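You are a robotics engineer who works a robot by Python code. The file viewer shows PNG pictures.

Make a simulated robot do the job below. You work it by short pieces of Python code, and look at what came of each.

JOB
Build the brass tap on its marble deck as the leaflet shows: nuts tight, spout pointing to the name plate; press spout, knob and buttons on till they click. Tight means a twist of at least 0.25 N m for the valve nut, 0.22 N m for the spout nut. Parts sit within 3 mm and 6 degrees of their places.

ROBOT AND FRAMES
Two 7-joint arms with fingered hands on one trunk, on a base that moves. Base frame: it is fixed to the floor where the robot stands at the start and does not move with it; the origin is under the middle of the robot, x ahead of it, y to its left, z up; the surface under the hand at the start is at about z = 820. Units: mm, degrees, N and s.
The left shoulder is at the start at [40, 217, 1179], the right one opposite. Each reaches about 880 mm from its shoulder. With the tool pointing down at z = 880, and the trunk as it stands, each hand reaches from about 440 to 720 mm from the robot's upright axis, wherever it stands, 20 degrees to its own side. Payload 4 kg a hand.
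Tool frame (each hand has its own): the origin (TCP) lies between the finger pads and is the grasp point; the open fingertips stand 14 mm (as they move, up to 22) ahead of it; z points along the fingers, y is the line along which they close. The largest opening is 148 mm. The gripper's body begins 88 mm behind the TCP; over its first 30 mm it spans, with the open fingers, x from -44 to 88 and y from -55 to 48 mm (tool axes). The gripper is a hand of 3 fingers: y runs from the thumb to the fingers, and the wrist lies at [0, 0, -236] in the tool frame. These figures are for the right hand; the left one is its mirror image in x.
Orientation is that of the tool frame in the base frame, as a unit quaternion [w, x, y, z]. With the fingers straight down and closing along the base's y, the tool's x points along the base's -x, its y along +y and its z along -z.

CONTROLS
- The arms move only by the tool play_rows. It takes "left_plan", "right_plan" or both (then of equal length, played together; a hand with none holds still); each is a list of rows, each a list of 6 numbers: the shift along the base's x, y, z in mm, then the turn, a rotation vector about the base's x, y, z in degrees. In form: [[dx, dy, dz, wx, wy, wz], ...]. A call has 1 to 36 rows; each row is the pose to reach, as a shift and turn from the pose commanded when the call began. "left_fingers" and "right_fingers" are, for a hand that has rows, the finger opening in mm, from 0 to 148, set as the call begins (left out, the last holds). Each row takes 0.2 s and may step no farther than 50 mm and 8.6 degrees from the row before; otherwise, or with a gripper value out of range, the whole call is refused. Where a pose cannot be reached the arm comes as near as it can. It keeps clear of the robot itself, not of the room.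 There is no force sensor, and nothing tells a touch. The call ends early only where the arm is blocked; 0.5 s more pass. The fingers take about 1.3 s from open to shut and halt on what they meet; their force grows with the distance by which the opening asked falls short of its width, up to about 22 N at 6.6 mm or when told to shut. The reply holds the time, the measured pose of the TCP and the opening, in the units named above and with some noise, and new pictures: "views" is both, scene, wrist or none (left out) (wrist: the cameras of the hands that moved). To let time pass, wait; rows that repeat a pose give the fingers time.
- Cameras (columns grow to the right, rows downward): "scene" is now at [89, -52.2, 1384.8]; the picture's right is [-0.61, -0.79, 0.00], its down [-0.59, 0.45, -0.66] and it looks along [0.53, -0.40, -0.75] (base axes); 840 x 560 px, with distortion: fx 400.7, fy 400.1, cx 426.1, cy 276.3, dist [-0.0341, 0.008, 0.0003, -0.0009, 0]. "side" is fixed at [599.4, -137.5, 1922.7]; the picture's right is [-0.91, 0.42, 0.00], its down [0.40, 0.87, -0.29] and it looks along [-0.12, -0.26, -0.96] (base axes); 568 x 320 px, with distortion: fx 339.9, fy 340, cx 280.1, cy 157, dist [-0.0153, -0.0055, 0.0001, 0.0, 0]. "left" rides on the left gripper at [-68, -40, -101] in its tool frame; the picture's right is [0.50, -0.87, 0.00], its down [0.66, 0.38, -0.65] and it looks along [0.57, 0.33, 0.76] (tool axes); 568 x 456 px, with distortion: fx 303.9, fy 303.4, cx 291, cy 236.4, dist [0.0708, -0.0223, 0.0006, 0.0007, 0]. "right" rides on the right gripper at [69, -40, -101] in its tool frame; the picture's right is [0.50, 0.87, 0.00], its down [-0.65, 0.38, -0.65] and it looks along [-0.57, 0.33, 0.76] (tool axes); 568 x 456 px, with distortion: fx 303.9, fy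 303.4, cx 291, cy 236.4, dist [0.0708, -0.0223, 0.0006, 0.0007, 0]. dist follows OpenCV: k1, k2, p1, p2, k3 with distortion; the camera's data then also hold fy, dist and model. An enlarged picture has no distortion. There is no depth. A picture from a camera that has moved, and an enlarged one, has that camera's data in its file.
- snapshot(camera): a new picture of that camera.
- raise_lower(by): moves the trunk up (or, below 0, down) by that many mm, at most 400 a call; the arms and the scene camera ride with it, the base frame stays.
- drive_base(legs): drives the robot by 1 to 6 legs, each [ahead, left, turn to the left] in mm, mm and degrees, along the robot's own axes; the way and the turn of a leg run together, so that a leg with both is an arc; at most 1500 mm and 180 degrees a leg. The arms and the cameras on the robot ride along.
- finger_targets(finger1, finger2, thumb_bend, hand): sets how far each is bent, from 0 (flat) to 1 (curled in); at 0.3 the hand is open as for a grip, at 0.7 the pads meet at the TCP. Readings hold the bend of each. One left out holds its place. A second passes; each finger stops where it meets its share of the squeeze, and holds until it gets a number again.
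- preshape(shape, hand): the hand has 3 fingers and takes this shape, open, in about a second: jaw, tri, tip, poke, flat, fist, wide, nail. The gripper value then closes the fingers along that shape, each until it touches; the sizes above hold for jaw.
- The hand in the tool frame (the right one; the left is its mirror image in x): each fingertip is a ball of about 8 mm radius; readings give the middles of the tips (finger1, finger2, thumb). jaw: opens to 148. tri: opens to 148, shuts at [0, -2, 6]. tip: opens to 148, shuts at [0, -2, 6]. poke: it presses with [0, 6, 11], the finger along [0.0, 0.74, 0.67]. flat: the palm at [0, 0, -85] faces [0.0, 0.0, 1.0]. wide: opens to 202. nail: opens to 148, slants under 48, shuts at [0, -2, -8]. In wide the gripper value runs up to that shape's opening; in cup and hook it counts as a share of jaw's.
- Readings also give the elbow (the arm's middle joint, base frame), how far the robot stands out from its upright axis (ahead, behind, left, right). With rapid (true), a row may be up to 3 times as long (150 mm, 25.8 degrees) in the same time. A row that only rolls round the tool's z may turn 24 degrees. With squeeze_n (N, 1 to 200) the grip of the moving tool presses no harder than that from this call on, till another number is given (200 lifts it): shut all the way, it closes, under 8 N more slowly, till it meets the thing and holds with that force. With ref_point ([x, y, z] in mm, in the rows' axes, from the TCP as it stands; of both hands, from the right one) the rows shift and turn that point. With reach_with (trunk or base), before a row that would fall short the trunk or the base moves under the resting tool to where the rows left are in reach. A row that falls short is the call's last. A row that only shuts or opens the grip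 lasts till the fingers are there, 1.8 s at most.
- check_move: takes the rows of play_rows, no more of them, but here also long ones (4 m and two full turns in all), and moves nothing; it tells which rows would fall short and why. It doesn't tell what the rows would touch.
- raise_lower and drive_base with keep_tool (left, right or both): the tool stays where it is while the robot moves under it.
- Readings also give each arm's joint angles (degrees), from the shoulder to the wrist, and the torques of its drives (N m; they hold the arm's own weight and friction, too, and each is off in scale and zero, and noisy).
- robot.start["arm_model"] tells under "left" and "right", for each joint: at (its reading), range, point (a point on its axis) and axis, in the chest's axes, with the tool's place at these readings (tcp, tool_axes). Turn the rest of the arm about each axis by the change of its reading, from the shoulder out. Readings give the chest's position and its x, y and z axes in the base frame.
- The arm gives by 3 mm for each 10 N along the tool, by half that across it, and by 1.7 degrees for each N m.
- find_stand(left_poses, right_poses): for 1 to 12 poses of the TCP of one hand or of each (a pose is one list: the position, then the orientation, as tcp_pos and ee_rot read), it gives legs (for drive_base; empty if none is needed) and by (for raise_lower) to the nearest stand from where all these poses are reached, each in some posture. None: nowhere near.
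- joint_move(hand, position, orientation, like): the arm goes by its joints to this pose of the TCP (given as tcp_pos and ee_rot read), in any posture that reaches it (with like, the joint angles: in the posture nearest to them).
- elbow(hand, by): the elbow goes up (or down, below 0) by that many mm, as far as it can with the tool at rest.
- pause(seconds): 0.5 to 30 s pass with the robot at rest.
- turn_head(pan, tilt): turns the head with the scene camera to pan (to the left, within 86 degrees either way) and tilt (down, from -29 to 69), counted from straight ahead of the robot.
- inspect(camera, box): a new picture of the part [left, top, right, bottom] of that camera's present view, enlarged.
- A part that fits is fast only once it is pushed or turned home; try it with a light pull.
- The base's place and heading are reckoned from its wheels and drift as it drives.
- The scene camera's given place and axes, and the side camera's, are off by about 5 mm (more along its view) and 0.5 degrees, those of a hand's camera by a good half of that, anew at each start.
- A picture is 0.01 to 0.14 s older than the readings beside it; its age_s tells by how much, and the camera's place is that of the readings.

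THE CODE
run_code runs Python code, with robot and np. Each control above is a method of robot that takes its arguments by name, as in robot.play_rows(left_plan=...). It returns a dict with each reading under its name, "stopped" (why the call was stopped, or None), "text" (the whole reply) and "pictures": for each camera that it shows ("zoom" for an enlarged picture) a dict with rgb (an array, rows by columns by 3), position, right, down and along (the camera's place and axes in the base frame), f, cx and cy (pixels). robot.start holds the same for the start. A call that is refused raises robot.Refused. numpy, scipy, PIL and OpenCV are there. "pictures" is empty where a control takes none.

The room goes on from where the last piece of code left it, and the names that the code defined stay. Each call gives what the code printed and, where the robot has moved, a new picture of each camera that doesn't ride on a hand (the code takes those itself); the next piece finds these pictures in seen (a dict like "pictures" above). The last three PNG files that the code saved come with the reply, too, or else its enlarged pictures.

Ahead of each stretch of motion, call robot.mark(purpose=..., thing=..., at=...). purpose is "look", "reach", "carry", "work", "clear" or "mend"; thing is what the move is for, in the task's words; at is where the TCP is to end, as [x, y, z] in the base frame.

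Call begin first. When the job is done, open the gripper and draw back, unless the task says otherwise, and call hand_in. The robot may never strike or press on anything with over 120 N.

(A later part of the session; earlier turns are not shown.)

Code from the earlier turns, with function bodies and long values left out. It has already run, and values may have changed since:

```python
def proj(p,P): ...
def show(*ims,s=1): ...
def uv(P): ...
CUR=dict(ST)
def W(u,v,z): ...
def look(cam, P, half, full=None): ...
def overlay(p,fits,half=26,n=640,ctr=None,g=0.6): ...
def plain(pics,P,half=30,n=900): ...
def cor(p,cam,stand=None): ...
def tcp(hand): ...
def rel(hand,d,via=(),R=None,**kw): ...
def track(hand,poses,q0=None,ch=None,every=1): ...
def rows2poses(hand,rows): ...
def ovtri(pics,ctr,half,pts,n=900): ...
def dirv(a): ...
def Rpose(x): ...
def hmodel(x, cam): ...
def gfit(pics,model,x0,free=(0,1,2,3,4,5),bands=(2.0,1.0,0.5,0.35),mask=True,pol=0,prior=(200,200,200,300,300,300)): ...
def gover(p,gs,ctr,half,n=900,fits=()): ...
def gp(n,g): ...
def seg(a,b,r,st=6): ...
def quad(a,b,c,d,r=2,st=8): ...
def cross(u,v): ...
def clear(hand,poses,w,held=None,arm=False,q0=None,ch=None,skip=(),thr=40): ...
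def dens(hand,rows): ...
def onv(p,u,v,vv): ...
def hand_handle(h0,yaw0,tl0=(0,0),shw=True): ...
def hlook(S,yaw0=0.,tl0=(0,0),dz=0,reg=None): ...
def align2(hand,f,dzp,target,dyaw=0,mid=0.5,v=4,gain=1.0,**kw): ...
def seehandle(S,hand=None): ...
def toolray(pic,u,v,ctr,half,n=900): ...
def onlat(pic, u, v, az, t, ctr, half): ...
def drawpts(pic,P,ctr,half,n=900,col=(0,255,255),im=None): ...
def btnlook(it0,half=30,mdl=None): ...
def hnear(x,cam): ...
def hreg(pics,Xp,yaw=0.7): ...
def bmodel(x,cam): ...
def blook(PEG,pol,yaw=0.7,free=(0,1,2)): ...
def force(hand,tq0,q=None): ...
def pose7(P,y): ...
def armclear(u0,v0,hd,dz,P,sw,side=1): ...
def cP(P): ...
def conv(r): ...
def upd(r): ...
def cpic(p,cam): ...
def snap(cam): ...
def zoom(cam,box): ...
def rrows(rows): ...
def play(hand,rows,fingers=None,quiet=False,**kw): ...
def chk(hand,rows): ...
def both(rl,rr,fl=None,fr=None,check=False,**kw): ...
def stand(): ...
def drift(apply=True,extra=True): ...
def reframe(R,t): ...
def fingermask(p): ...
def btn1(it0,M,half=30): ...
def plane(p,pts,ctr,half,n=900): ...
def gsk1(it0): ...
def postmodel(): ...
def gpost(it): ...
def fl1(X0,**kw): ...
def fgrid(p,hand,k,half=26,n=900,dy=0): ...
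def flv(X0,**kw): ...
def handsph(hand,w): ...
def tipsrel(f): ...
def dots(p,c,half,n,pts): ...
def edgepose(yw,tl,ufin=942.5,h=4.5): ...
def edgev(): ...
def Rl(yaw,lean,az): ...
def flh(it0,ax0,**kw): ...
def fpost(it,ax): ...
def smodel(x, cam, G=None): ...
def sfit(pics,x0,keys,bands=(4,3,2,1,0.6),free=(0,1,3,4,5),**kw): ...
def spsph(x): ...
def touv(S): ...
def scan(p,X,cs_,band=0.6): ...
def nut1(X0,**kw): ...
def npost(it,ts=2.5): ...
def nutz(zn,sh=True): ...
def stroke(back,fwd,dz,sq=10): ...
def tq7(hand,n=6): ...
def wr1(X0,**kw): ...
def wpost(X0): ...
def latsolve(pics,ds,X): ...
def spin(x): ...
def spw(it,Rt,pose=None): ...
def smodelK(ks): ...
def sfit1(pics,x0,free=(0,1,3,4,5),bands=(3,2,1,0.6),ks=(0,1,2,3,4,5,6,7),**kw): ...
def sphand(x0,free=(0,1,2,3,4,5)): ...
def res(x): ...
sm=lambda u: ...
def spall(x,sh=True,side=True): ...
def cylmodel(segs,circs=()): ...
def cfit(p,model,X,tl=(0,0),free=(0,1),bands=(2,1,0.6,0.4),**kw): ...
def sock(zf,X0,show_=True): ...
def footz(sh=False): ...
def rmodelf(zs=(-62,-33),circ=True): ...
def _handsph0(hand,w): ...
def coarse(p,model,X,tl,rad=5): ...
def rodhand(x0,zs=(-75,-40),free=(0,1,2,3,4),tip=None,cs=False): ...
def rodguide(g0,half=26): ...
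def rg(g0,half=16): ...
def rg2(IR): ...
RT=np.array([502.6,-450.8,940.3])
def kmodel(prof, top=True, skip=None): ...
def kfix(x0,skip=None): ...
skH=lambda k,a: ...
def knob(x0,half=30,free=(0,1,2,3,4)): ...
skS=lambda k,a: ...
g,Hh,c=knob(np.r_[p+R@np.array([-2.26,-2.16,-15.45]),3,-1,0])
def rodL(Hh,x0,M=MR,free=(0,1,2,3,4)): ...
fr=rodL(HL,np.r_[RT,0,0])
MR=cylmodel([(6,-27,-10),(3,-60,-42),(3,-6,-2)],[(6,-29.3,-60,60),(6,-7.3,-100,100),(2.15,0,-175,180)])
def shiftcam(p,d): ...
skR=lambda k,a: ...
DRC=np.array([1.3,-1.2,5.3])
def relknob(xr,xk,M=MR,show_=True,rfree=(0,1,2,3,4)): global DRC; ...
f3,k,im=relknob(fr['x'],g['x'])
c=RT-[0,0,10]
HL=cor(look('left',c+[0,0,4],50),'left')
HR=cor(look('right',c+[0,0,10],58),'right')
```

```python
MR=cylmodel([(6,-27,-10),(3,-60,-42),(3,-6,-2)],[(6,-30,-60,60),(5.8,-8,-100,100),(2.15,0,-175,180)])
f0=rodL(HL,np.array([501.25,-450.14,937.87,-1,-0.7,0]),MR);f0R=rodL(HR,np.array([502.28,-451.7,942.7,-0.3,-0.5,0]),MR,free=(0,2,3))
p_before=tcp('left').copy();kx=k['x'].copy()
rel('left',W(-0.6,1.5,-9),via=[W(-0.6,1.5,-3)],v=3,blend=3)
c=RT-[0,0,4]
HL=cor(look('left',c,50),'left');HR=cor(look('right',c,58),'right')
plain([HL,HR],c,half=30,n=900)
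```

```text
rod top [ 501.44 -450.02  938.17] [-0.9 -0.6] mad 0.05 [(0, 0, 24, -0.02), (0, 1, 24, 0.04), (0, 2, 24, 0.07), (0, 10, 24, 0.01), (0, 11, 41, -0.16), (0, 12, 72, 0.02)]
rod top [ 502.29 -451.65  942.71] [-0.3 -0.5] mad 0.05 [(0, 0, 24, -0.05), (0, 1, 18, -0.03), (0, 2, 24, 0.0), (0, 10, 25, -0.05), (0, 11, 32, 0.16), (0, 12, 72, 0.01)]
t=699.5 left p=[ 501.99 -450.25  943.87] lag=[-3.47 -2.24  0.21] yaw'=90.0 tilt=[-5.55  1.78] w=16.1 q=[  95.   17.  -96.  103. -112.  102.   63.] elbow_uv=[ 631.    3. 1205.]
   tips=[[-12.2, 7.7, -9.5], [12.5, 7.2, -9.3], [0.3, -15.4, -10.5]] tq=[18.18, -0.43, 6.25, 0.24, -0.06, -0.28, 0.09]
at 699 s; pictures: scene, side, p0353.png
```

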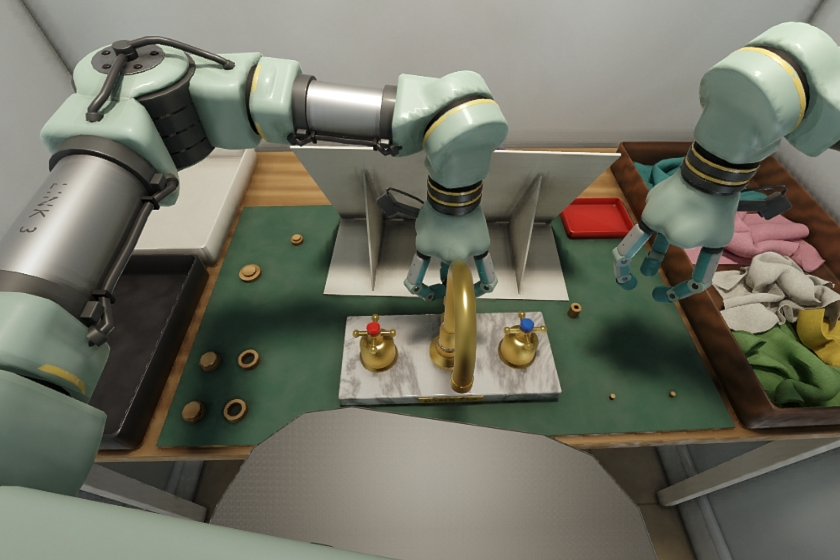

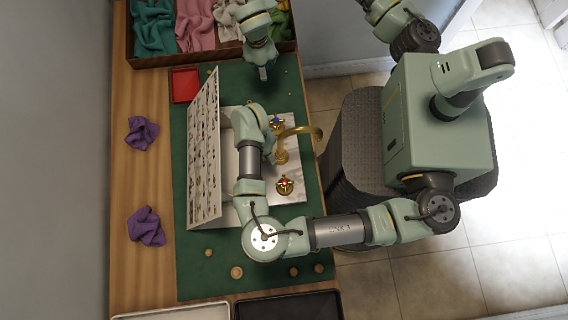

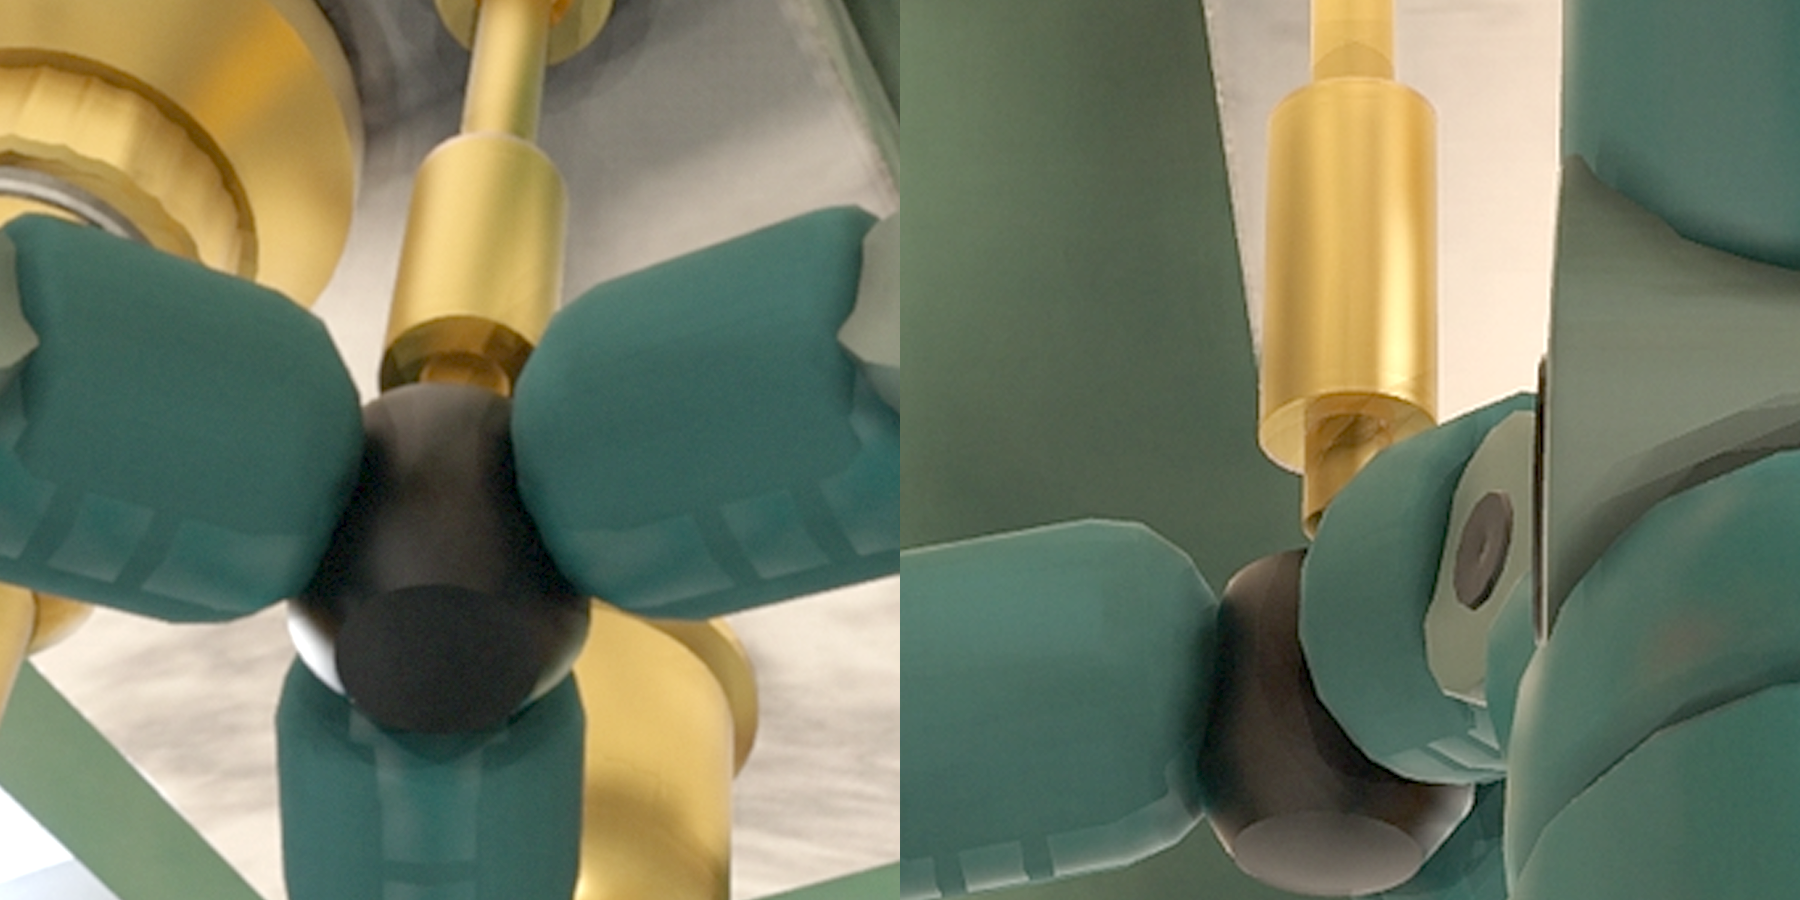

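```python
MR2=cylmodel([(6,-27,-11),(3,-58,-42)],[(6,-30,-60,60),(5.9,-8,-45,45)])
XR=np.array([501.8,-450.0,939.0,-0.7,-0.5,0]);DL=f0['X']-XR[:3];DR=f0R['X']-XR[:3]
def relk(xk,HL=None,HR=None,tiltfree=False,half=28):
    global DL,DR
    c=XR[:3]-[0,0,4]
    if HL is None: HL=cor(look('left',c,50),'left');HR=cor(look('right',c,58),'right')
    out=[];ims=[]
    for P,D_,sk in ((HL,DL,skH),(HR,DR,skR)):
        x=XR.copy();x[:3]+=D_;x[:3]=coarse(P,MR2,x[:3],x[3:5],rad=3.0)['x'][:3]
        f=cfit([P],MR2,x[:3],tl=x[3:5],free=(0,1,2,3,4) if tiltfree else (0,1,2),bands=(1,0.6,0.4),prior=(6,6,6,4,4,300))
        # keep only the shift across the ray
        e=f['X']-P['position'];e/=np.linalg.norm(e);d=f['X']-XR[:3];d-=e*(d@e);P2=shiftcam(P,-d)
        x0=np.array(xk,float);M=kfix(x0,sk);x0[:3]=coarse(P2,M,x0[:3],x0[3:5],rad=3.0)['x'][:3]
        kk=gfit([P2],kfix(x0,sk),x0,free=(0,1,2),bands=(1,0.6,0.4),prior=(6,6,6,4,4,300))
        print('  rod',f['X'].round(2),f['tl'].round(1),'%.2f'%f['mad'],'knob',kk['X'].round(2),'%.2f'%kk['mad'],kk['bias'])
        out.append((P2['position'],kk['X']));ims.append(np.hstack([gover(P,[f],c-[0,0,14],half*0.6,n=450),gover(P2,[kk],kk['X']-[0,0,7],half*0.6,n=450)]))
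    A=np.zeros((3,3));b=np.zeros(3)
    for o,x in out:
        e=(x-o)/np.linalg.norm(x-o);Q=np.eye(3)-np.outer(e,e);A+=Q;b+=Q@o
    X=np.linalg.solve(A,b);miss=[np.linalg.norm(np.cross(X-o,(x-o)/np.linalg.norm(x-o))) for o,x in out]
    xk=np.r_[X,xk[3:]];bot=X+Rpose(xk)@[0,0,-18]
    print('knob top',X.round(2),'miss',np.round(miss,2),'peg-bottom uv',uv(XR[:3]-bot).round(2),'top above peg top %.2f'%(X[2]-XR[2]))
    return xk,np.hstack(ims)
xk,im=relk(np.array([503,-451,958.5,3.3,-2.2,0]),HL,HR);show(im)
```

```text
rod [ 503.87 -450.41  938.91] [-0.7 -0.5] 0.05 knob [ 505.1  -448.23  960.88] 0.08 [(0, 0, 40, -0.02), (0, 1, 15, -0.05), (0, 2, 11, 0.09)]
  rod [ 503.17 -449.01  941.09] [-0.7 -0.5] 0.08 knob [ 503.93 -448.11  958.59] 0.05 [(0, 0, 72, -0.02), (0, 1, 8, 0.05)]
knob top [ 503.53 -449.31  959.09] miss [0.08 0.08] peg-bottom uv [-0.24 -1.52 -2.14] top above peg top 20.09
at 699 s; pictures: p0354.png
```

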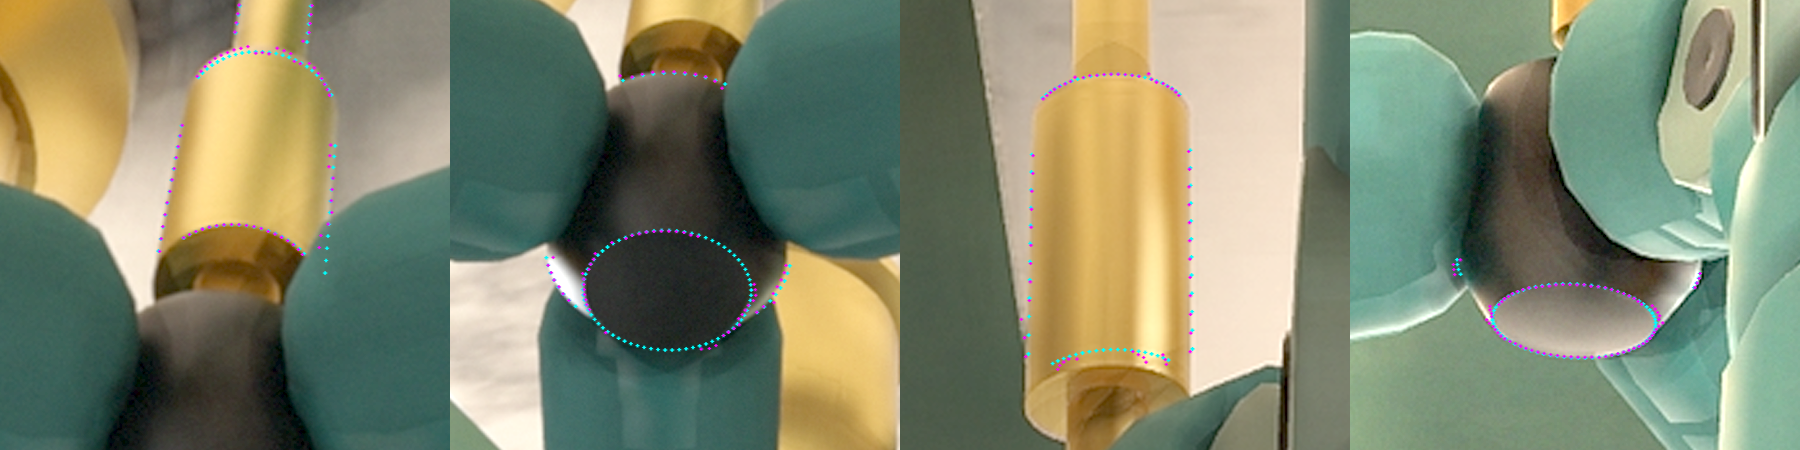

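```python
MR2=cylmodel([(6,-27,-11),(3,-58,-42)],[(6,-30,-70,70),(5.9,-8,-70,70),(5.9,-8,-60,60)])
def relk(xk,HL=None,HR=None,tiltfree=False,half=28,MRR=None):
    c=XR[:3]-[0,0,4]
    if HL is None: HL=cor(look('left',c,50),'left');HR=cor(look('right',c,58),'right')
    out=[];ims=[]
    for P,D_,sk in ((HL,DL,skH),(HR,DR,skR)):
        e=XR[:3]-P['position'];e/=np.linalg.norm(e);cand=[]
        for dz in (-3,-1.5,0,1.5,3):
            x=XR.copy();x[:3]+=D_+[0,0,dz];x[:3]=coarse(P,MR2,x[:3],x[3:5],rad=2.25)['x'][:3]
            f=cfit([P],MR2,x[:3],tl=x[3:5],free=(0,1,2,3,4) if tiltfree else (0,1,2),bands=(1,0.6,0.4),prior=(6,6,6,4,4,300))
            ok,q,n,K=f['GE'][0];Pm=proj(P,MR2(f['x'],P['position'])[0]);sc=P['f']/((f['X']-P['position'])@P['along'])
            cand.append((np.sum(ok&(np.abs(((Pm-q)*n).sum(1))/sc<0.15)),dz,f))
        f=max(cand,key=lambda a:a[0])[2];print('  ',[a[0] for a in cand])
        d=f['X']-XR[:3];d-=e*(d@e);P2=shiftcam(P,-d)
        x0=np.array(xk,float);M=kfix(x0,sk);x0[:3]=coarse(P2,M,x0[:3],x0[3:5],rad=3.0)['x'][:3]
        kk=gfit([P2],kfix(x0,sk),x0,free=(0,1,2),bands=(1,0.6,0.4),prior=(6,6,6,4,4,300))
        print('  rod',f['X'].round(2),f['tl'].round(1),'%.2f'%f['mad'],f['bias'],'knob',kk['X'].round(2),'%.2f'%kk['mad'],kk['bias'])
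        out.append((P2['position'],kk['X']));ims.append(np.hstack([gover(P,[f],c-[0,0,14],half*0.6,n=480),gover(P2,[kk],kk['X']-[0,0,7],half*0.6,n=480)]))
    A=np.zeros((3,3));b=np.zeros(3)
    for o,x in out:
        e=(x-o)/np.linalg.norm(x-o);Q=np.eye(3)-np.outer(e,e);A+=Q;b+=Q@o
    X=np.linalg.solve(A,b);miss=[np.linalg.norm(np.cross(X-o,(x-o)/np.linalg.norm(x-o))) for o,x in out]
    xk=np.r_[X,xk[3:]];bot=X+Rpose(xk)@[0,0,-18]
    print('knob top',X.round(2),'miss',np.round(miss,2),'peg-bottom uv',uv(XR[:3]-bot).round(2),'top above peg top %.2f'%(X[2]-XR[2]))
    return xk,np.hstack(ims)
xk,im=relk(np.array([503,-450,958.5,3.3,-2.2,0]),HL,HR);show(im)
```

```text
[np.int64(97), np.int64(97), np.int64(96), np.int64(99), np.int64(99)]
  rod [ 504.34 -450.03  939.79] [-0.7 -0.5] 0.05 [(0, 0, 22, -0.06), (0, 1, 24, -0.0), (0, 10, 29, 0.13), (0, 11, 26, 0.0), (0, 12, 24, -0.0)] knob [ 505.21 -448.21  960.82] 0.08 [(0, 0, 40, -0.02), (0, 1, 15, -0.04), (0, 2, 11, 0.08)]
   [np.int64(58), np.int64(86), np.int64(75), np.int64(88), np.int64(74)]
  rod [ 497.77 -462.79  949.97] [-0.7 -0.5] 0.14 [(0, 0, 24, -0.3), (0, 1, 24, -0.15), (0, 10, 29, -0.01), (0, 11, 29, -0.0), (0, 12, 25, -0.0)] knob [ 502.84 -451.03  958.48] 0.06 [(0, 0, 72, -0.02), (0, 1, 8, 0.15)]
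knob top [ 503.11 -449.95  958.08] miss [0.16 0.16] peg-bottom uv [-0.04 -0.79 -1.12] top above peg top 19.08
at 699 s; pictures: p0355.png
```

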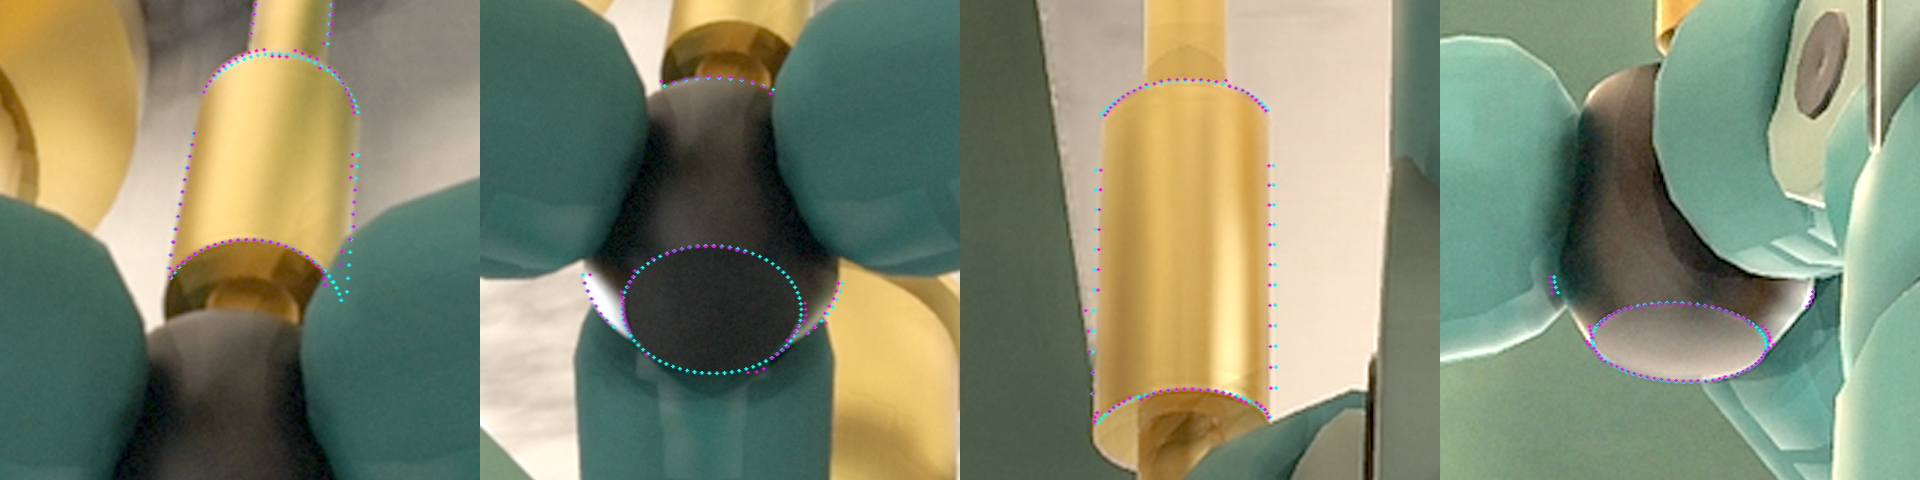

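```python
tq0=np.array(CUR['left_joint torques'])
robot.mark(purpose='work',thing='knob',at=[501.8,-451.0,934.0])
rel('left',W(0,-0.8,-6),via=[W(0,-0.8,-1.5)],v=2,blend=2);print('F',force('left',tq0).round(1))
c=RT-[0,0,4]
HL=cor(look('left',c,50),'left');HR=cor(look('right',c,58),'right')
xk[2]-=6
xk,im=relk(xk,HL,HR)
plain([HL,HR],c,half=30,n=900)
```

```text
t=700.6 left p=[ 501.74 -449.89  940.86] lag=[-2.33 -1.28  0.71] yaw'=90.0 tilt=[-5.52  1.77] w=16.1 q=[  94.   17.  -96.  103. -113.  101.   64.] elbow_uv=[ 630.    8. 1200.]
   tips=[[-12.2, 7.7, -9.5], [12.5, 7.2, -9.3], [0.3, -15.4, -10.5]] tq=[18.04, -0.38, 6.54, -0.17, -0.06, -0.28, 0.09]
F [-0.   0.1 -0.6]
   [np.int64(98), np.int64(98), np.int64(98), np.int64(98), np.int64(97)]
  rod [ 504.98 -448.49  944.09] [-0.7 -0.5] 0.04 [(0, 0, 19, -0.15), (0, 1, 24, 0.0), (0, 10, 26, 0.05), (0, 11, 23, -0.01), (0, 12, 21, -0.01)] knob [ 506.65 -447.68  956.67] 0.08 [(0, 0, 40, -0.04), (0, 1, 15, -0.04), (0, 2, 11, 0.07)]
   [np.int64(61), np.int64(82), np.int64(82), np.int64(64), np.int64(58)]
  rod [ 505.03 -444.51  938.18] [-0.7 -0.5] 0.06 [(0, 0, 24, -0.04), (0, 1, 24, -0.05), (0, 10, 29, 0.0), (0, 11, 22, 0.03), (0, 12, 18, 0.03)] knob [ 504.5  -447.29  952.44] 0.05 [(0, 0, 72, 0.01), (0, 1, 8, 0.04)]
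knob top [ 503.77 -449.63  953.45] miss [0.2 0.2] peg-bottom uv [-0.56 -1.3   3.51] top above peg top 14.45
at 701 s; pictures: scene, side, p0356.png
```

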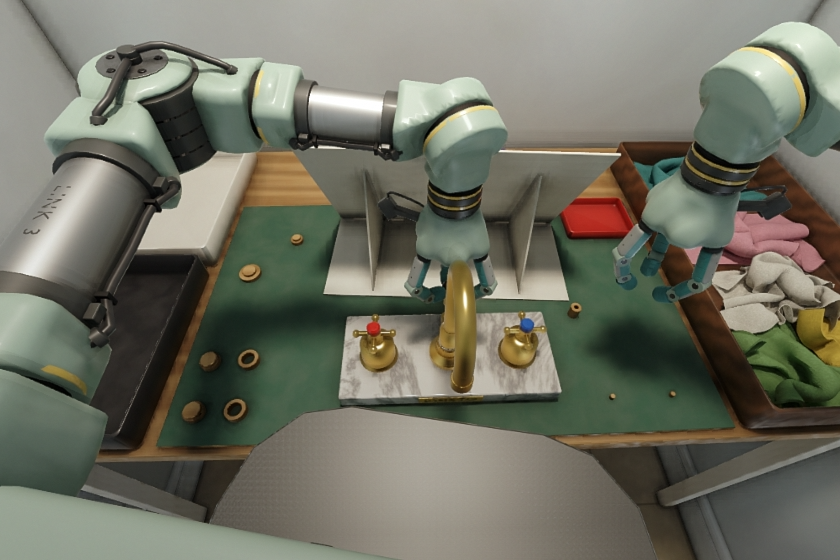

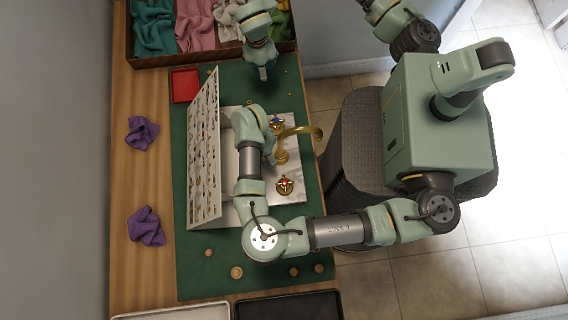

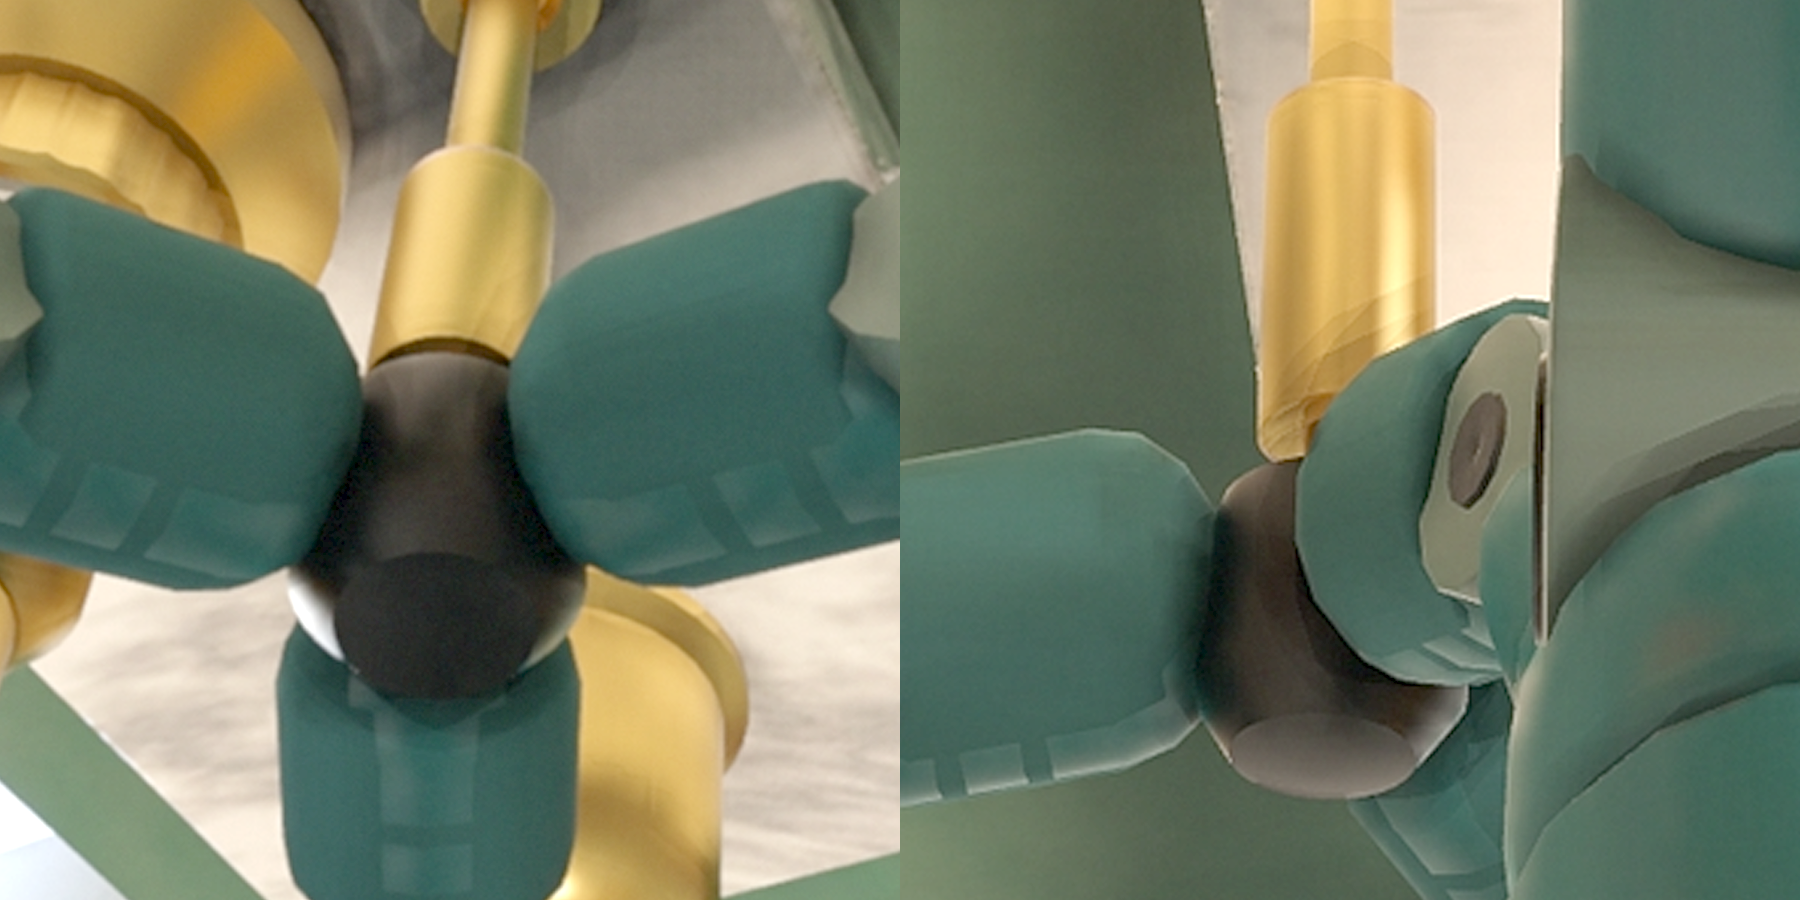

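```python
rel('left',W(-0.3,-0.5,-9.5),v=2.2);print('F',force('left',tq0).round(1))
HL=cor(look('left',c,50),'left');HR=cor(look('right',c,58),'right')
def ktop(HR,xk):
    x0=np.array(xk,float);M=kfix(x0,skR);x0[:3]=coarse(HR,M,x0[:3],x0[3:5],rad=3.75)['x'][:3]
    kk=gfit([HR],kfix(x0,skR),x0,free=(0,2,3),bands=(1,0.6,0.4));
    f=cfit([HR],cylmodel([(6,-27,-15),(3,-58,-42)],[(6,-30,-70,70)]),XR[:3]+DR,tl=XR[3:5],free=(0,2,3),bands=(1.5,1,0.6,0.4))
    print('right cam: knob top',kk['X'].round(2),kk['tl'].round(1),'mad %.2f'%kk['mad'],'rod top',f['X'].round(2),f['tl'].round(1),'diff',(kk['X']-f['X']).round(2));return kk,f
kk,f=ktop(HR,np.r_[XR[:3]+DR+[1.2,-0.4,10.5],2,-1,0])
show(np.hstack([overlay(HL,[],ctr=c,half=30,n=900),gover(HR,[kk,f],c,30,n=900)]))
```

```text
t=702.6 left p=[ 501.42 -451.1   932.7 ] lag=[-2.49 -3.19  3.61] yaw'=89.9 tilt=[-5.56  1.78] w=17.2 q=[  93.   17.  -96.  102. -114.  100.   64.] elbow_uv=[ 634.    3. 1196.]
   tips=[[-12.6, 6.2, -10.1], [12.6, 6.8, -10.1], [-0.2, -14.0, -10.8]] tq=[15.89, -0.59, 4.91, 0.05, -0.06, -0.26, 0.06]
F [ 0.4 -0.2  4.7]
right cam: knob top [ 502.44 -455.95  953.22] [ 1.5 -1. ] mad 0.09 rod top [ 504.13 -451.65  942.2 ] [ 1.  -0.5] diff [-1.69 -4.29 11.02]
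at 703 s; pictures: scene, side, p0357.png
```

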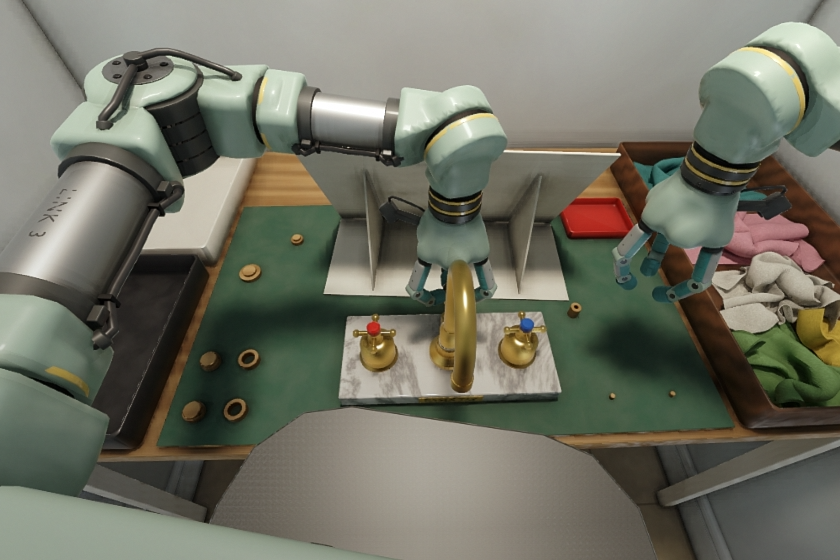

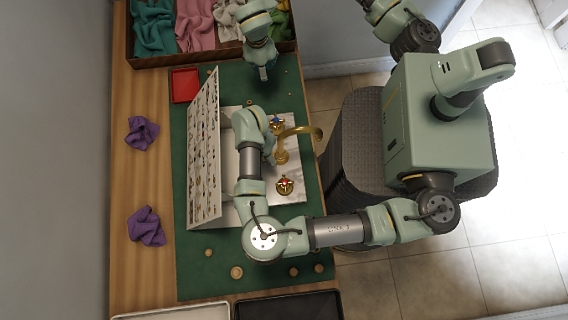

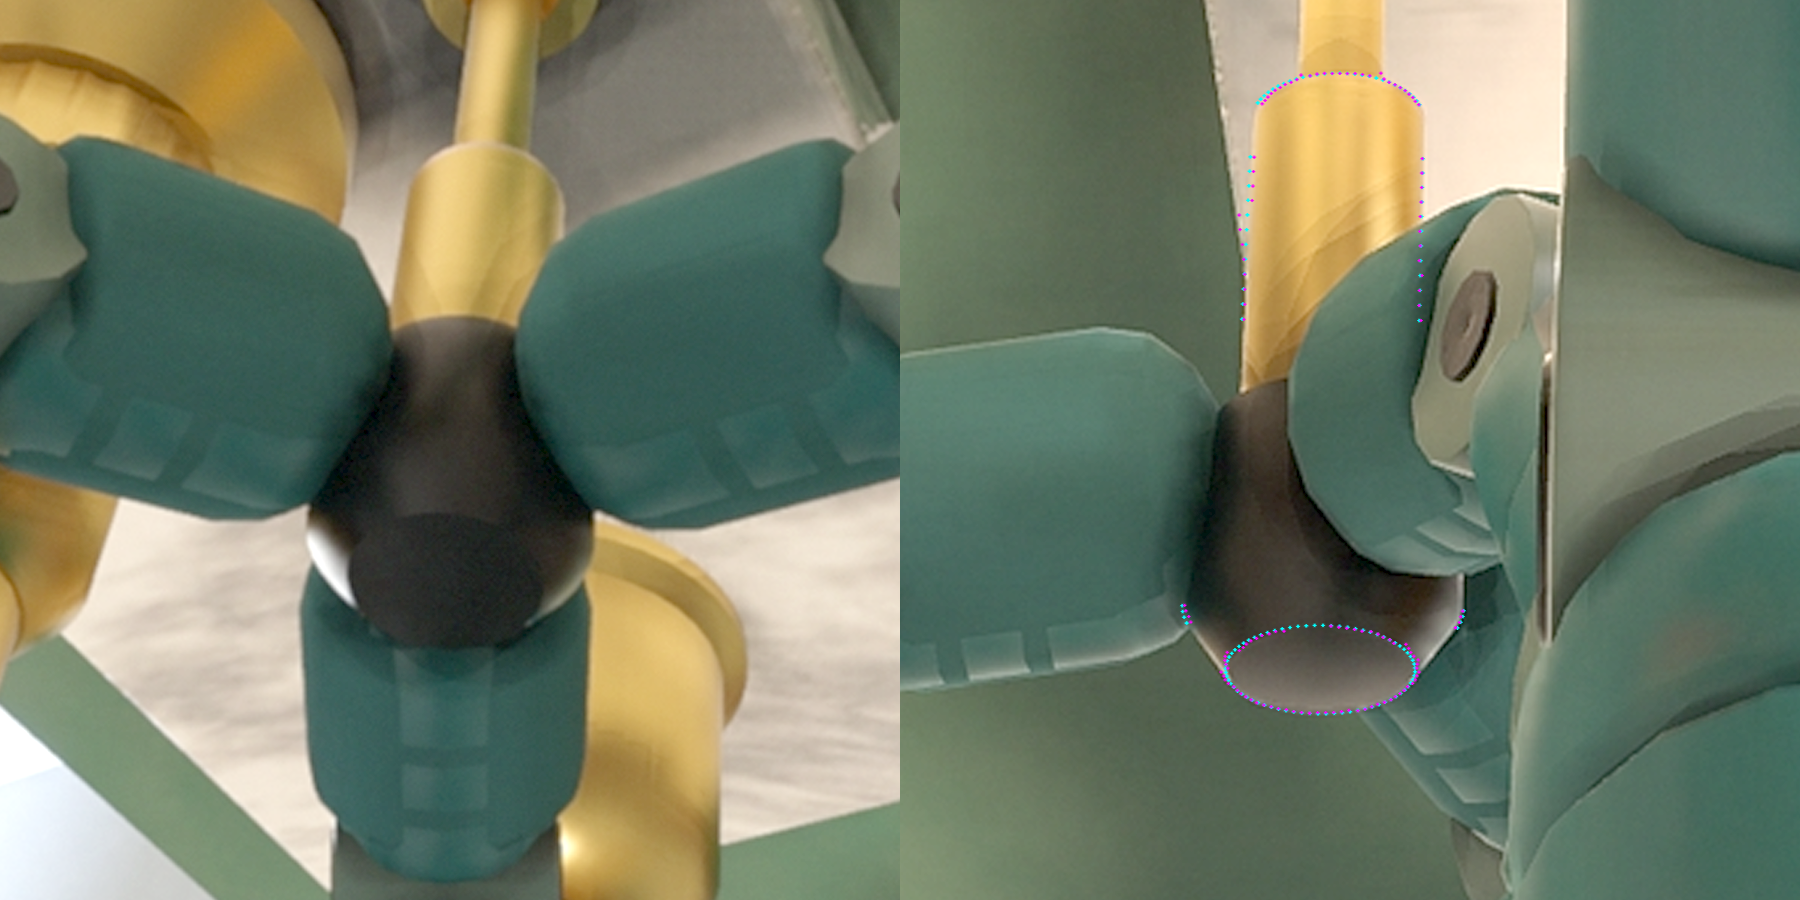

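```python
play('left',[[0,0,0,0,0,0],[0,0,0,0,0,0],[0,0,-1.5,0,0,0],[0,0,-3,0,0,0],[0,0,-4.5,0,0,0]],8.0);print('F',force('left',tq0).round(1))
HL=cor(look('left',c,50),'left');HR=cor(look('right',c,58),'right')
kk,f=ktop(HR,kk['x'])
show(np.hstack([overlay(HL,[],ctr=c,half=30,n=900),gover(HR,[kk,f],c,30,n=900)]))
```

```text
t=703.9 left p=[ 500.95 -453.    929.61] lag=[-2.39 -1.89  3.11] yaw'=90.0 tilt=[-5.53  1.71] w=17.6 q=[  93.   17.  -96.  102. -114.  100.   64.] elbow_uv=[ 634.    5. 1193.]
   tips=[[-11.0, 7.1, -11.8], [11.8, 7.3, -10.9], [0.0, -14.0, -11.8]] tq=[13.17, -0.39, 2.73, -0.01, -0.22, -0.33, 0.01]
F [ 0.4 -0.1 11.8]
right cam: knob top [ 501.7  -456.18  953.21] [ 1.1 -1. ] mad 0.07 rod top [ 503.45 -451.65  942.15] [ 0.5 -0.5] diff [-1.75 -4.53 11.05]
at 704 s; pictures: scene, side, p0358.png
```

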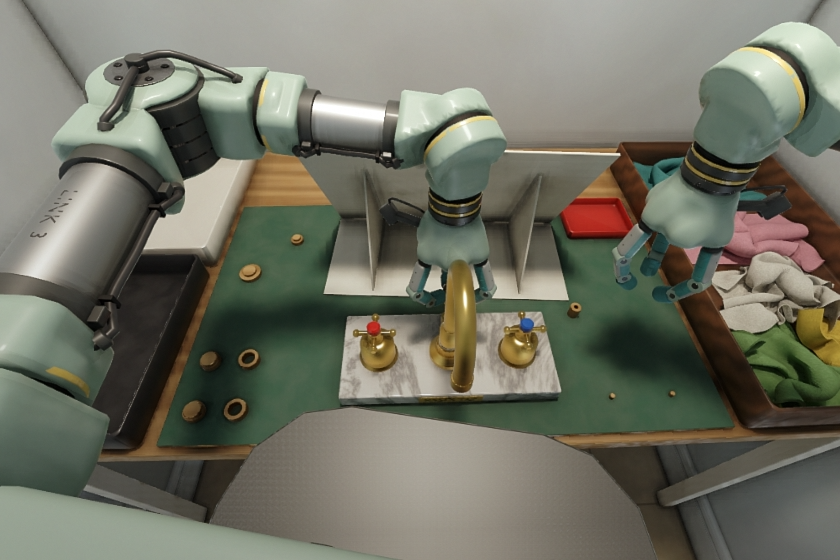

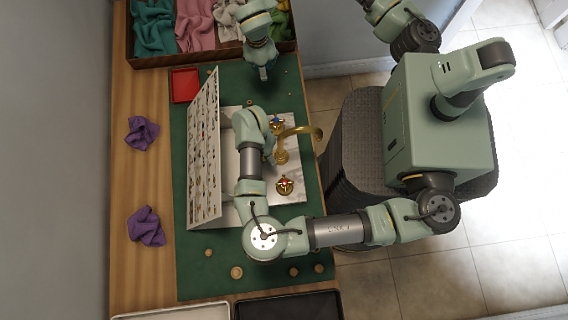

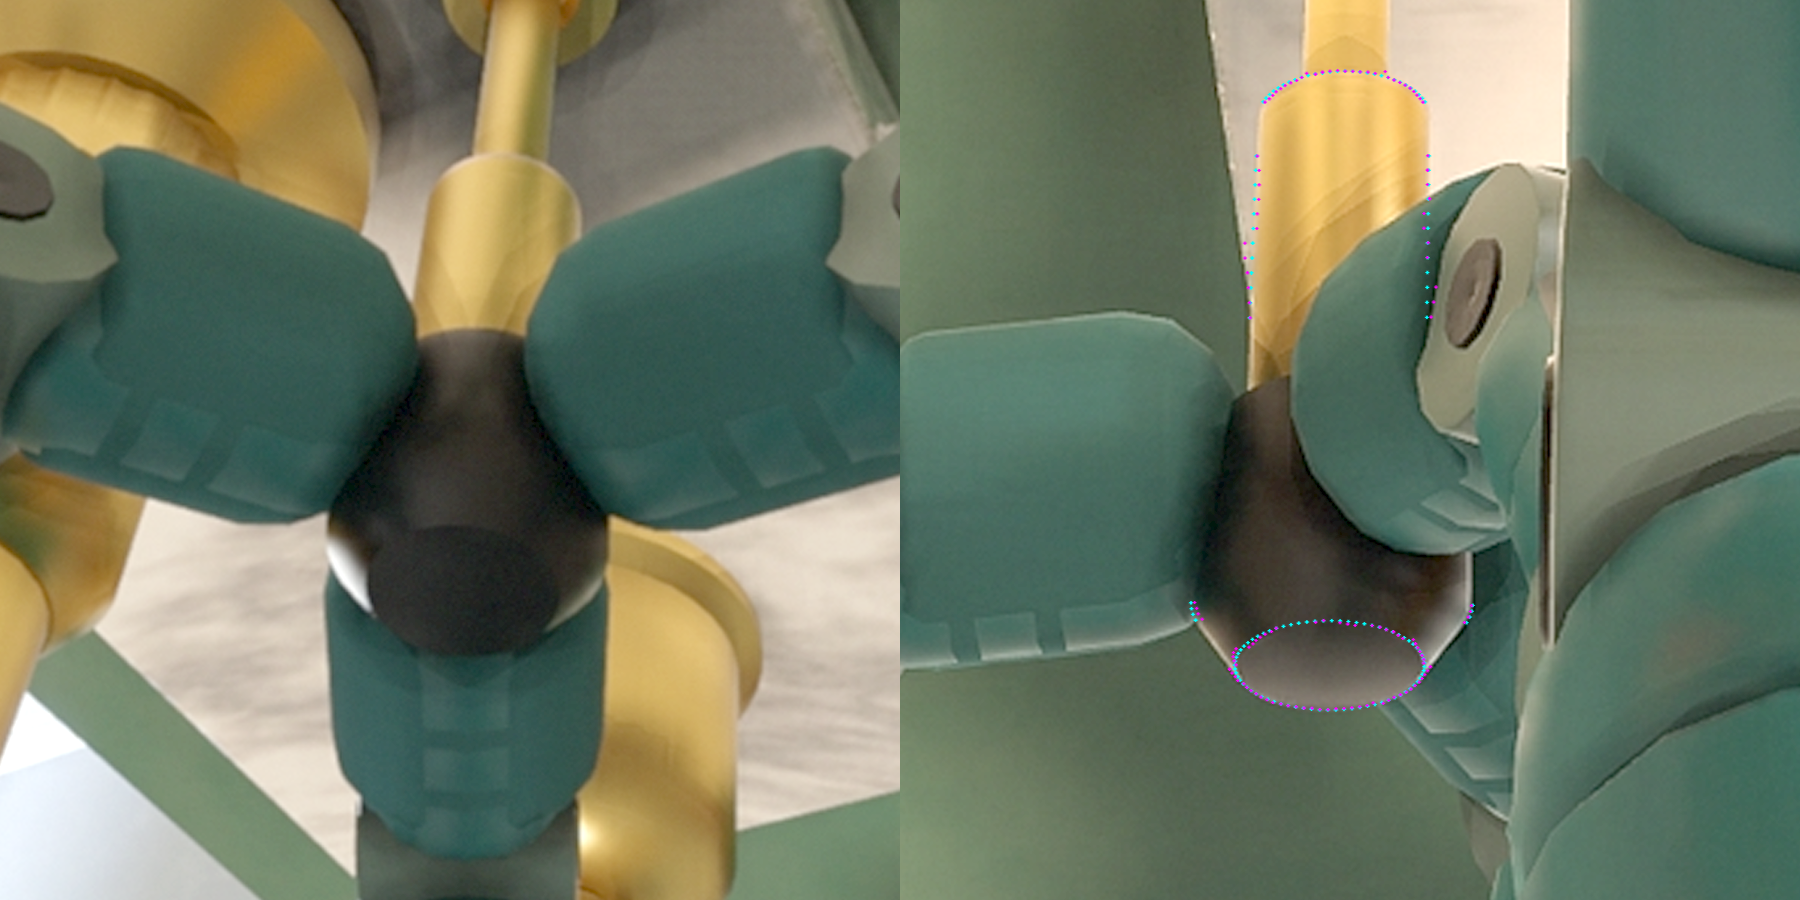

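```python
play('left',[[0,0,-1.4,0,0,0],[0,0,-2.8,0,0,0]]);print('F',force('left',tq0).round(1))
HL=cor(look('left',c,50),'left');HR=cor(look('right',c,58),'right')
kk,f=ktop(HR,kk['x'])
show(np.hstack([overlay(HL,[],ctr=c,half=30,n=900),gover(HR,[kk,f],c,30,n=900)]))
```

```text
t=704.8 left p=[ 499.78 -452.41  929.39] lag=[-2.79 -3.79  7.11] yaw'=89.9 tilt=[-5.48  1.55] w=17.7 q=[  93.   17.  -96.  102. -114.  100.   64.] elbow_uv=[ 633.    3. 1192.]
   tips=[[-11.0, 7.1, -11.8], [11.8, 7.3, -10.9], [-0.1, -13.7, -13.0]] tq=[11.95, 0.16, 2.0, 0.54, -0.29, -0.31, 0.12]
F [ 0.3 -0.4 14.3]
right cam: knob top [ 499.54 -457.55  953.24] [ 1.1 -1. ] mad 0.06 rod top [ 501.38 -451.65  941.64] [-0.2 -0.5] diff [-1.83 -5.9  11.6 ]
at 705 s; pictures: scene, side, p0359.png
```

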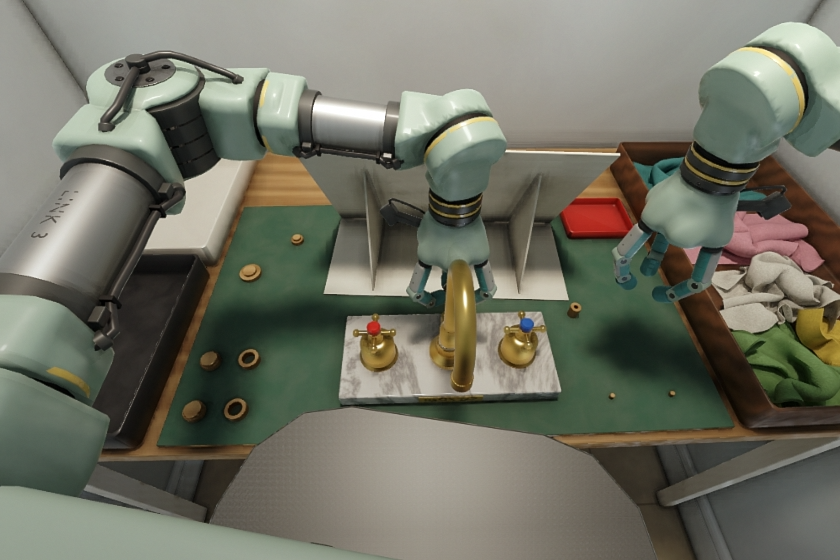

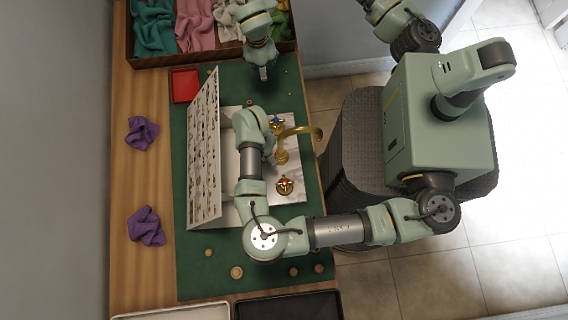

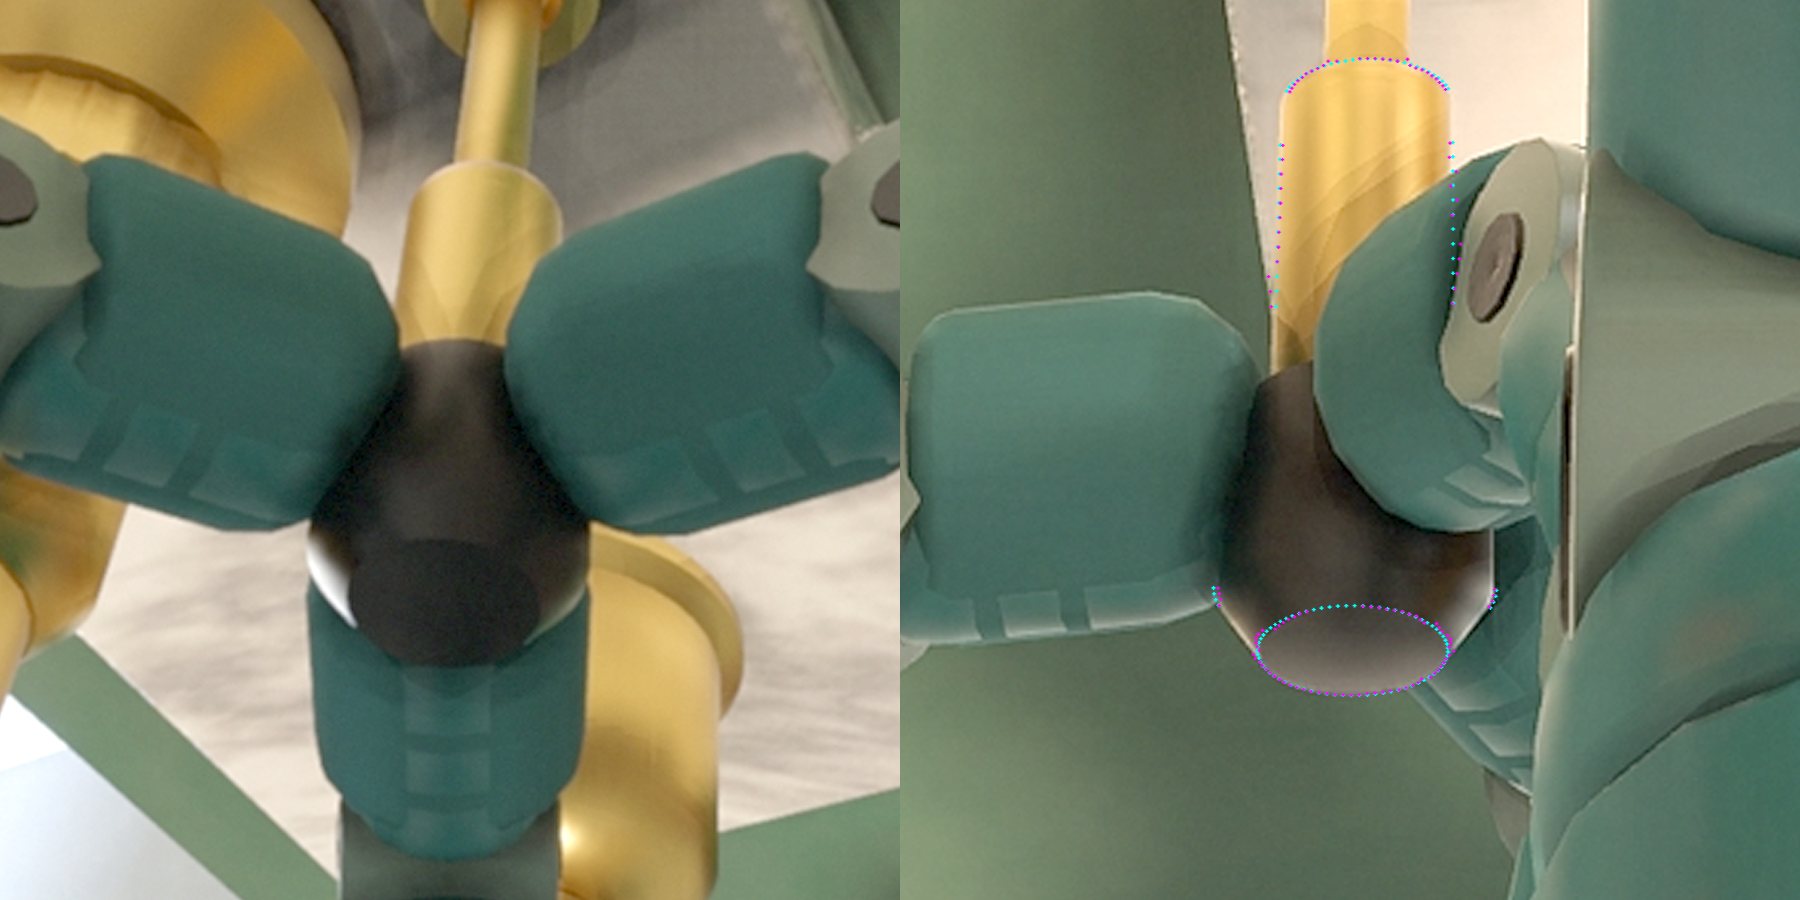

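```python
HR0=HR;kk0,f0_=kk,f
rel('left',[0,0,13.5],v=3.5);print('F',force('left',tq0).round(1))
HL=cor(look('left',c,50),'left');HR=cor(look('right',c,58),'right')
HRw=cor(look('right',RT-[0,0,35],75),'right')
show(np.hstack([overlay(HL,[],ctr=c,half=30,n=640),overlay(HR0,[],ctr=c,half=30,n=640),overlay(HR,[],ctr=c,half=30,n=640)]))
```

```text
t=706.2 left p=[ 502.03 -450.47  934.86] lag=[-2.89 -1.49 -1.09] yaw'=90.0 tilt=[-5.53  1.77] w=15.4 q=[  94.   17.  -96.  103. -113.  101.   64.] elbow_uv=[ 634.    6. 1198.]
   tips=[[-12.1, 6.6, -10.3], [11.1, 6.4, -10.3], [0.1, -14.1, -10.6]] tq=[19.42, -0.29, 7.03, 0.02, 0.24, -0.13, 0.03]
F [ 0.7 -0.6 -3.3]
at 706 s; pictures: scene, side, p0360.png
```

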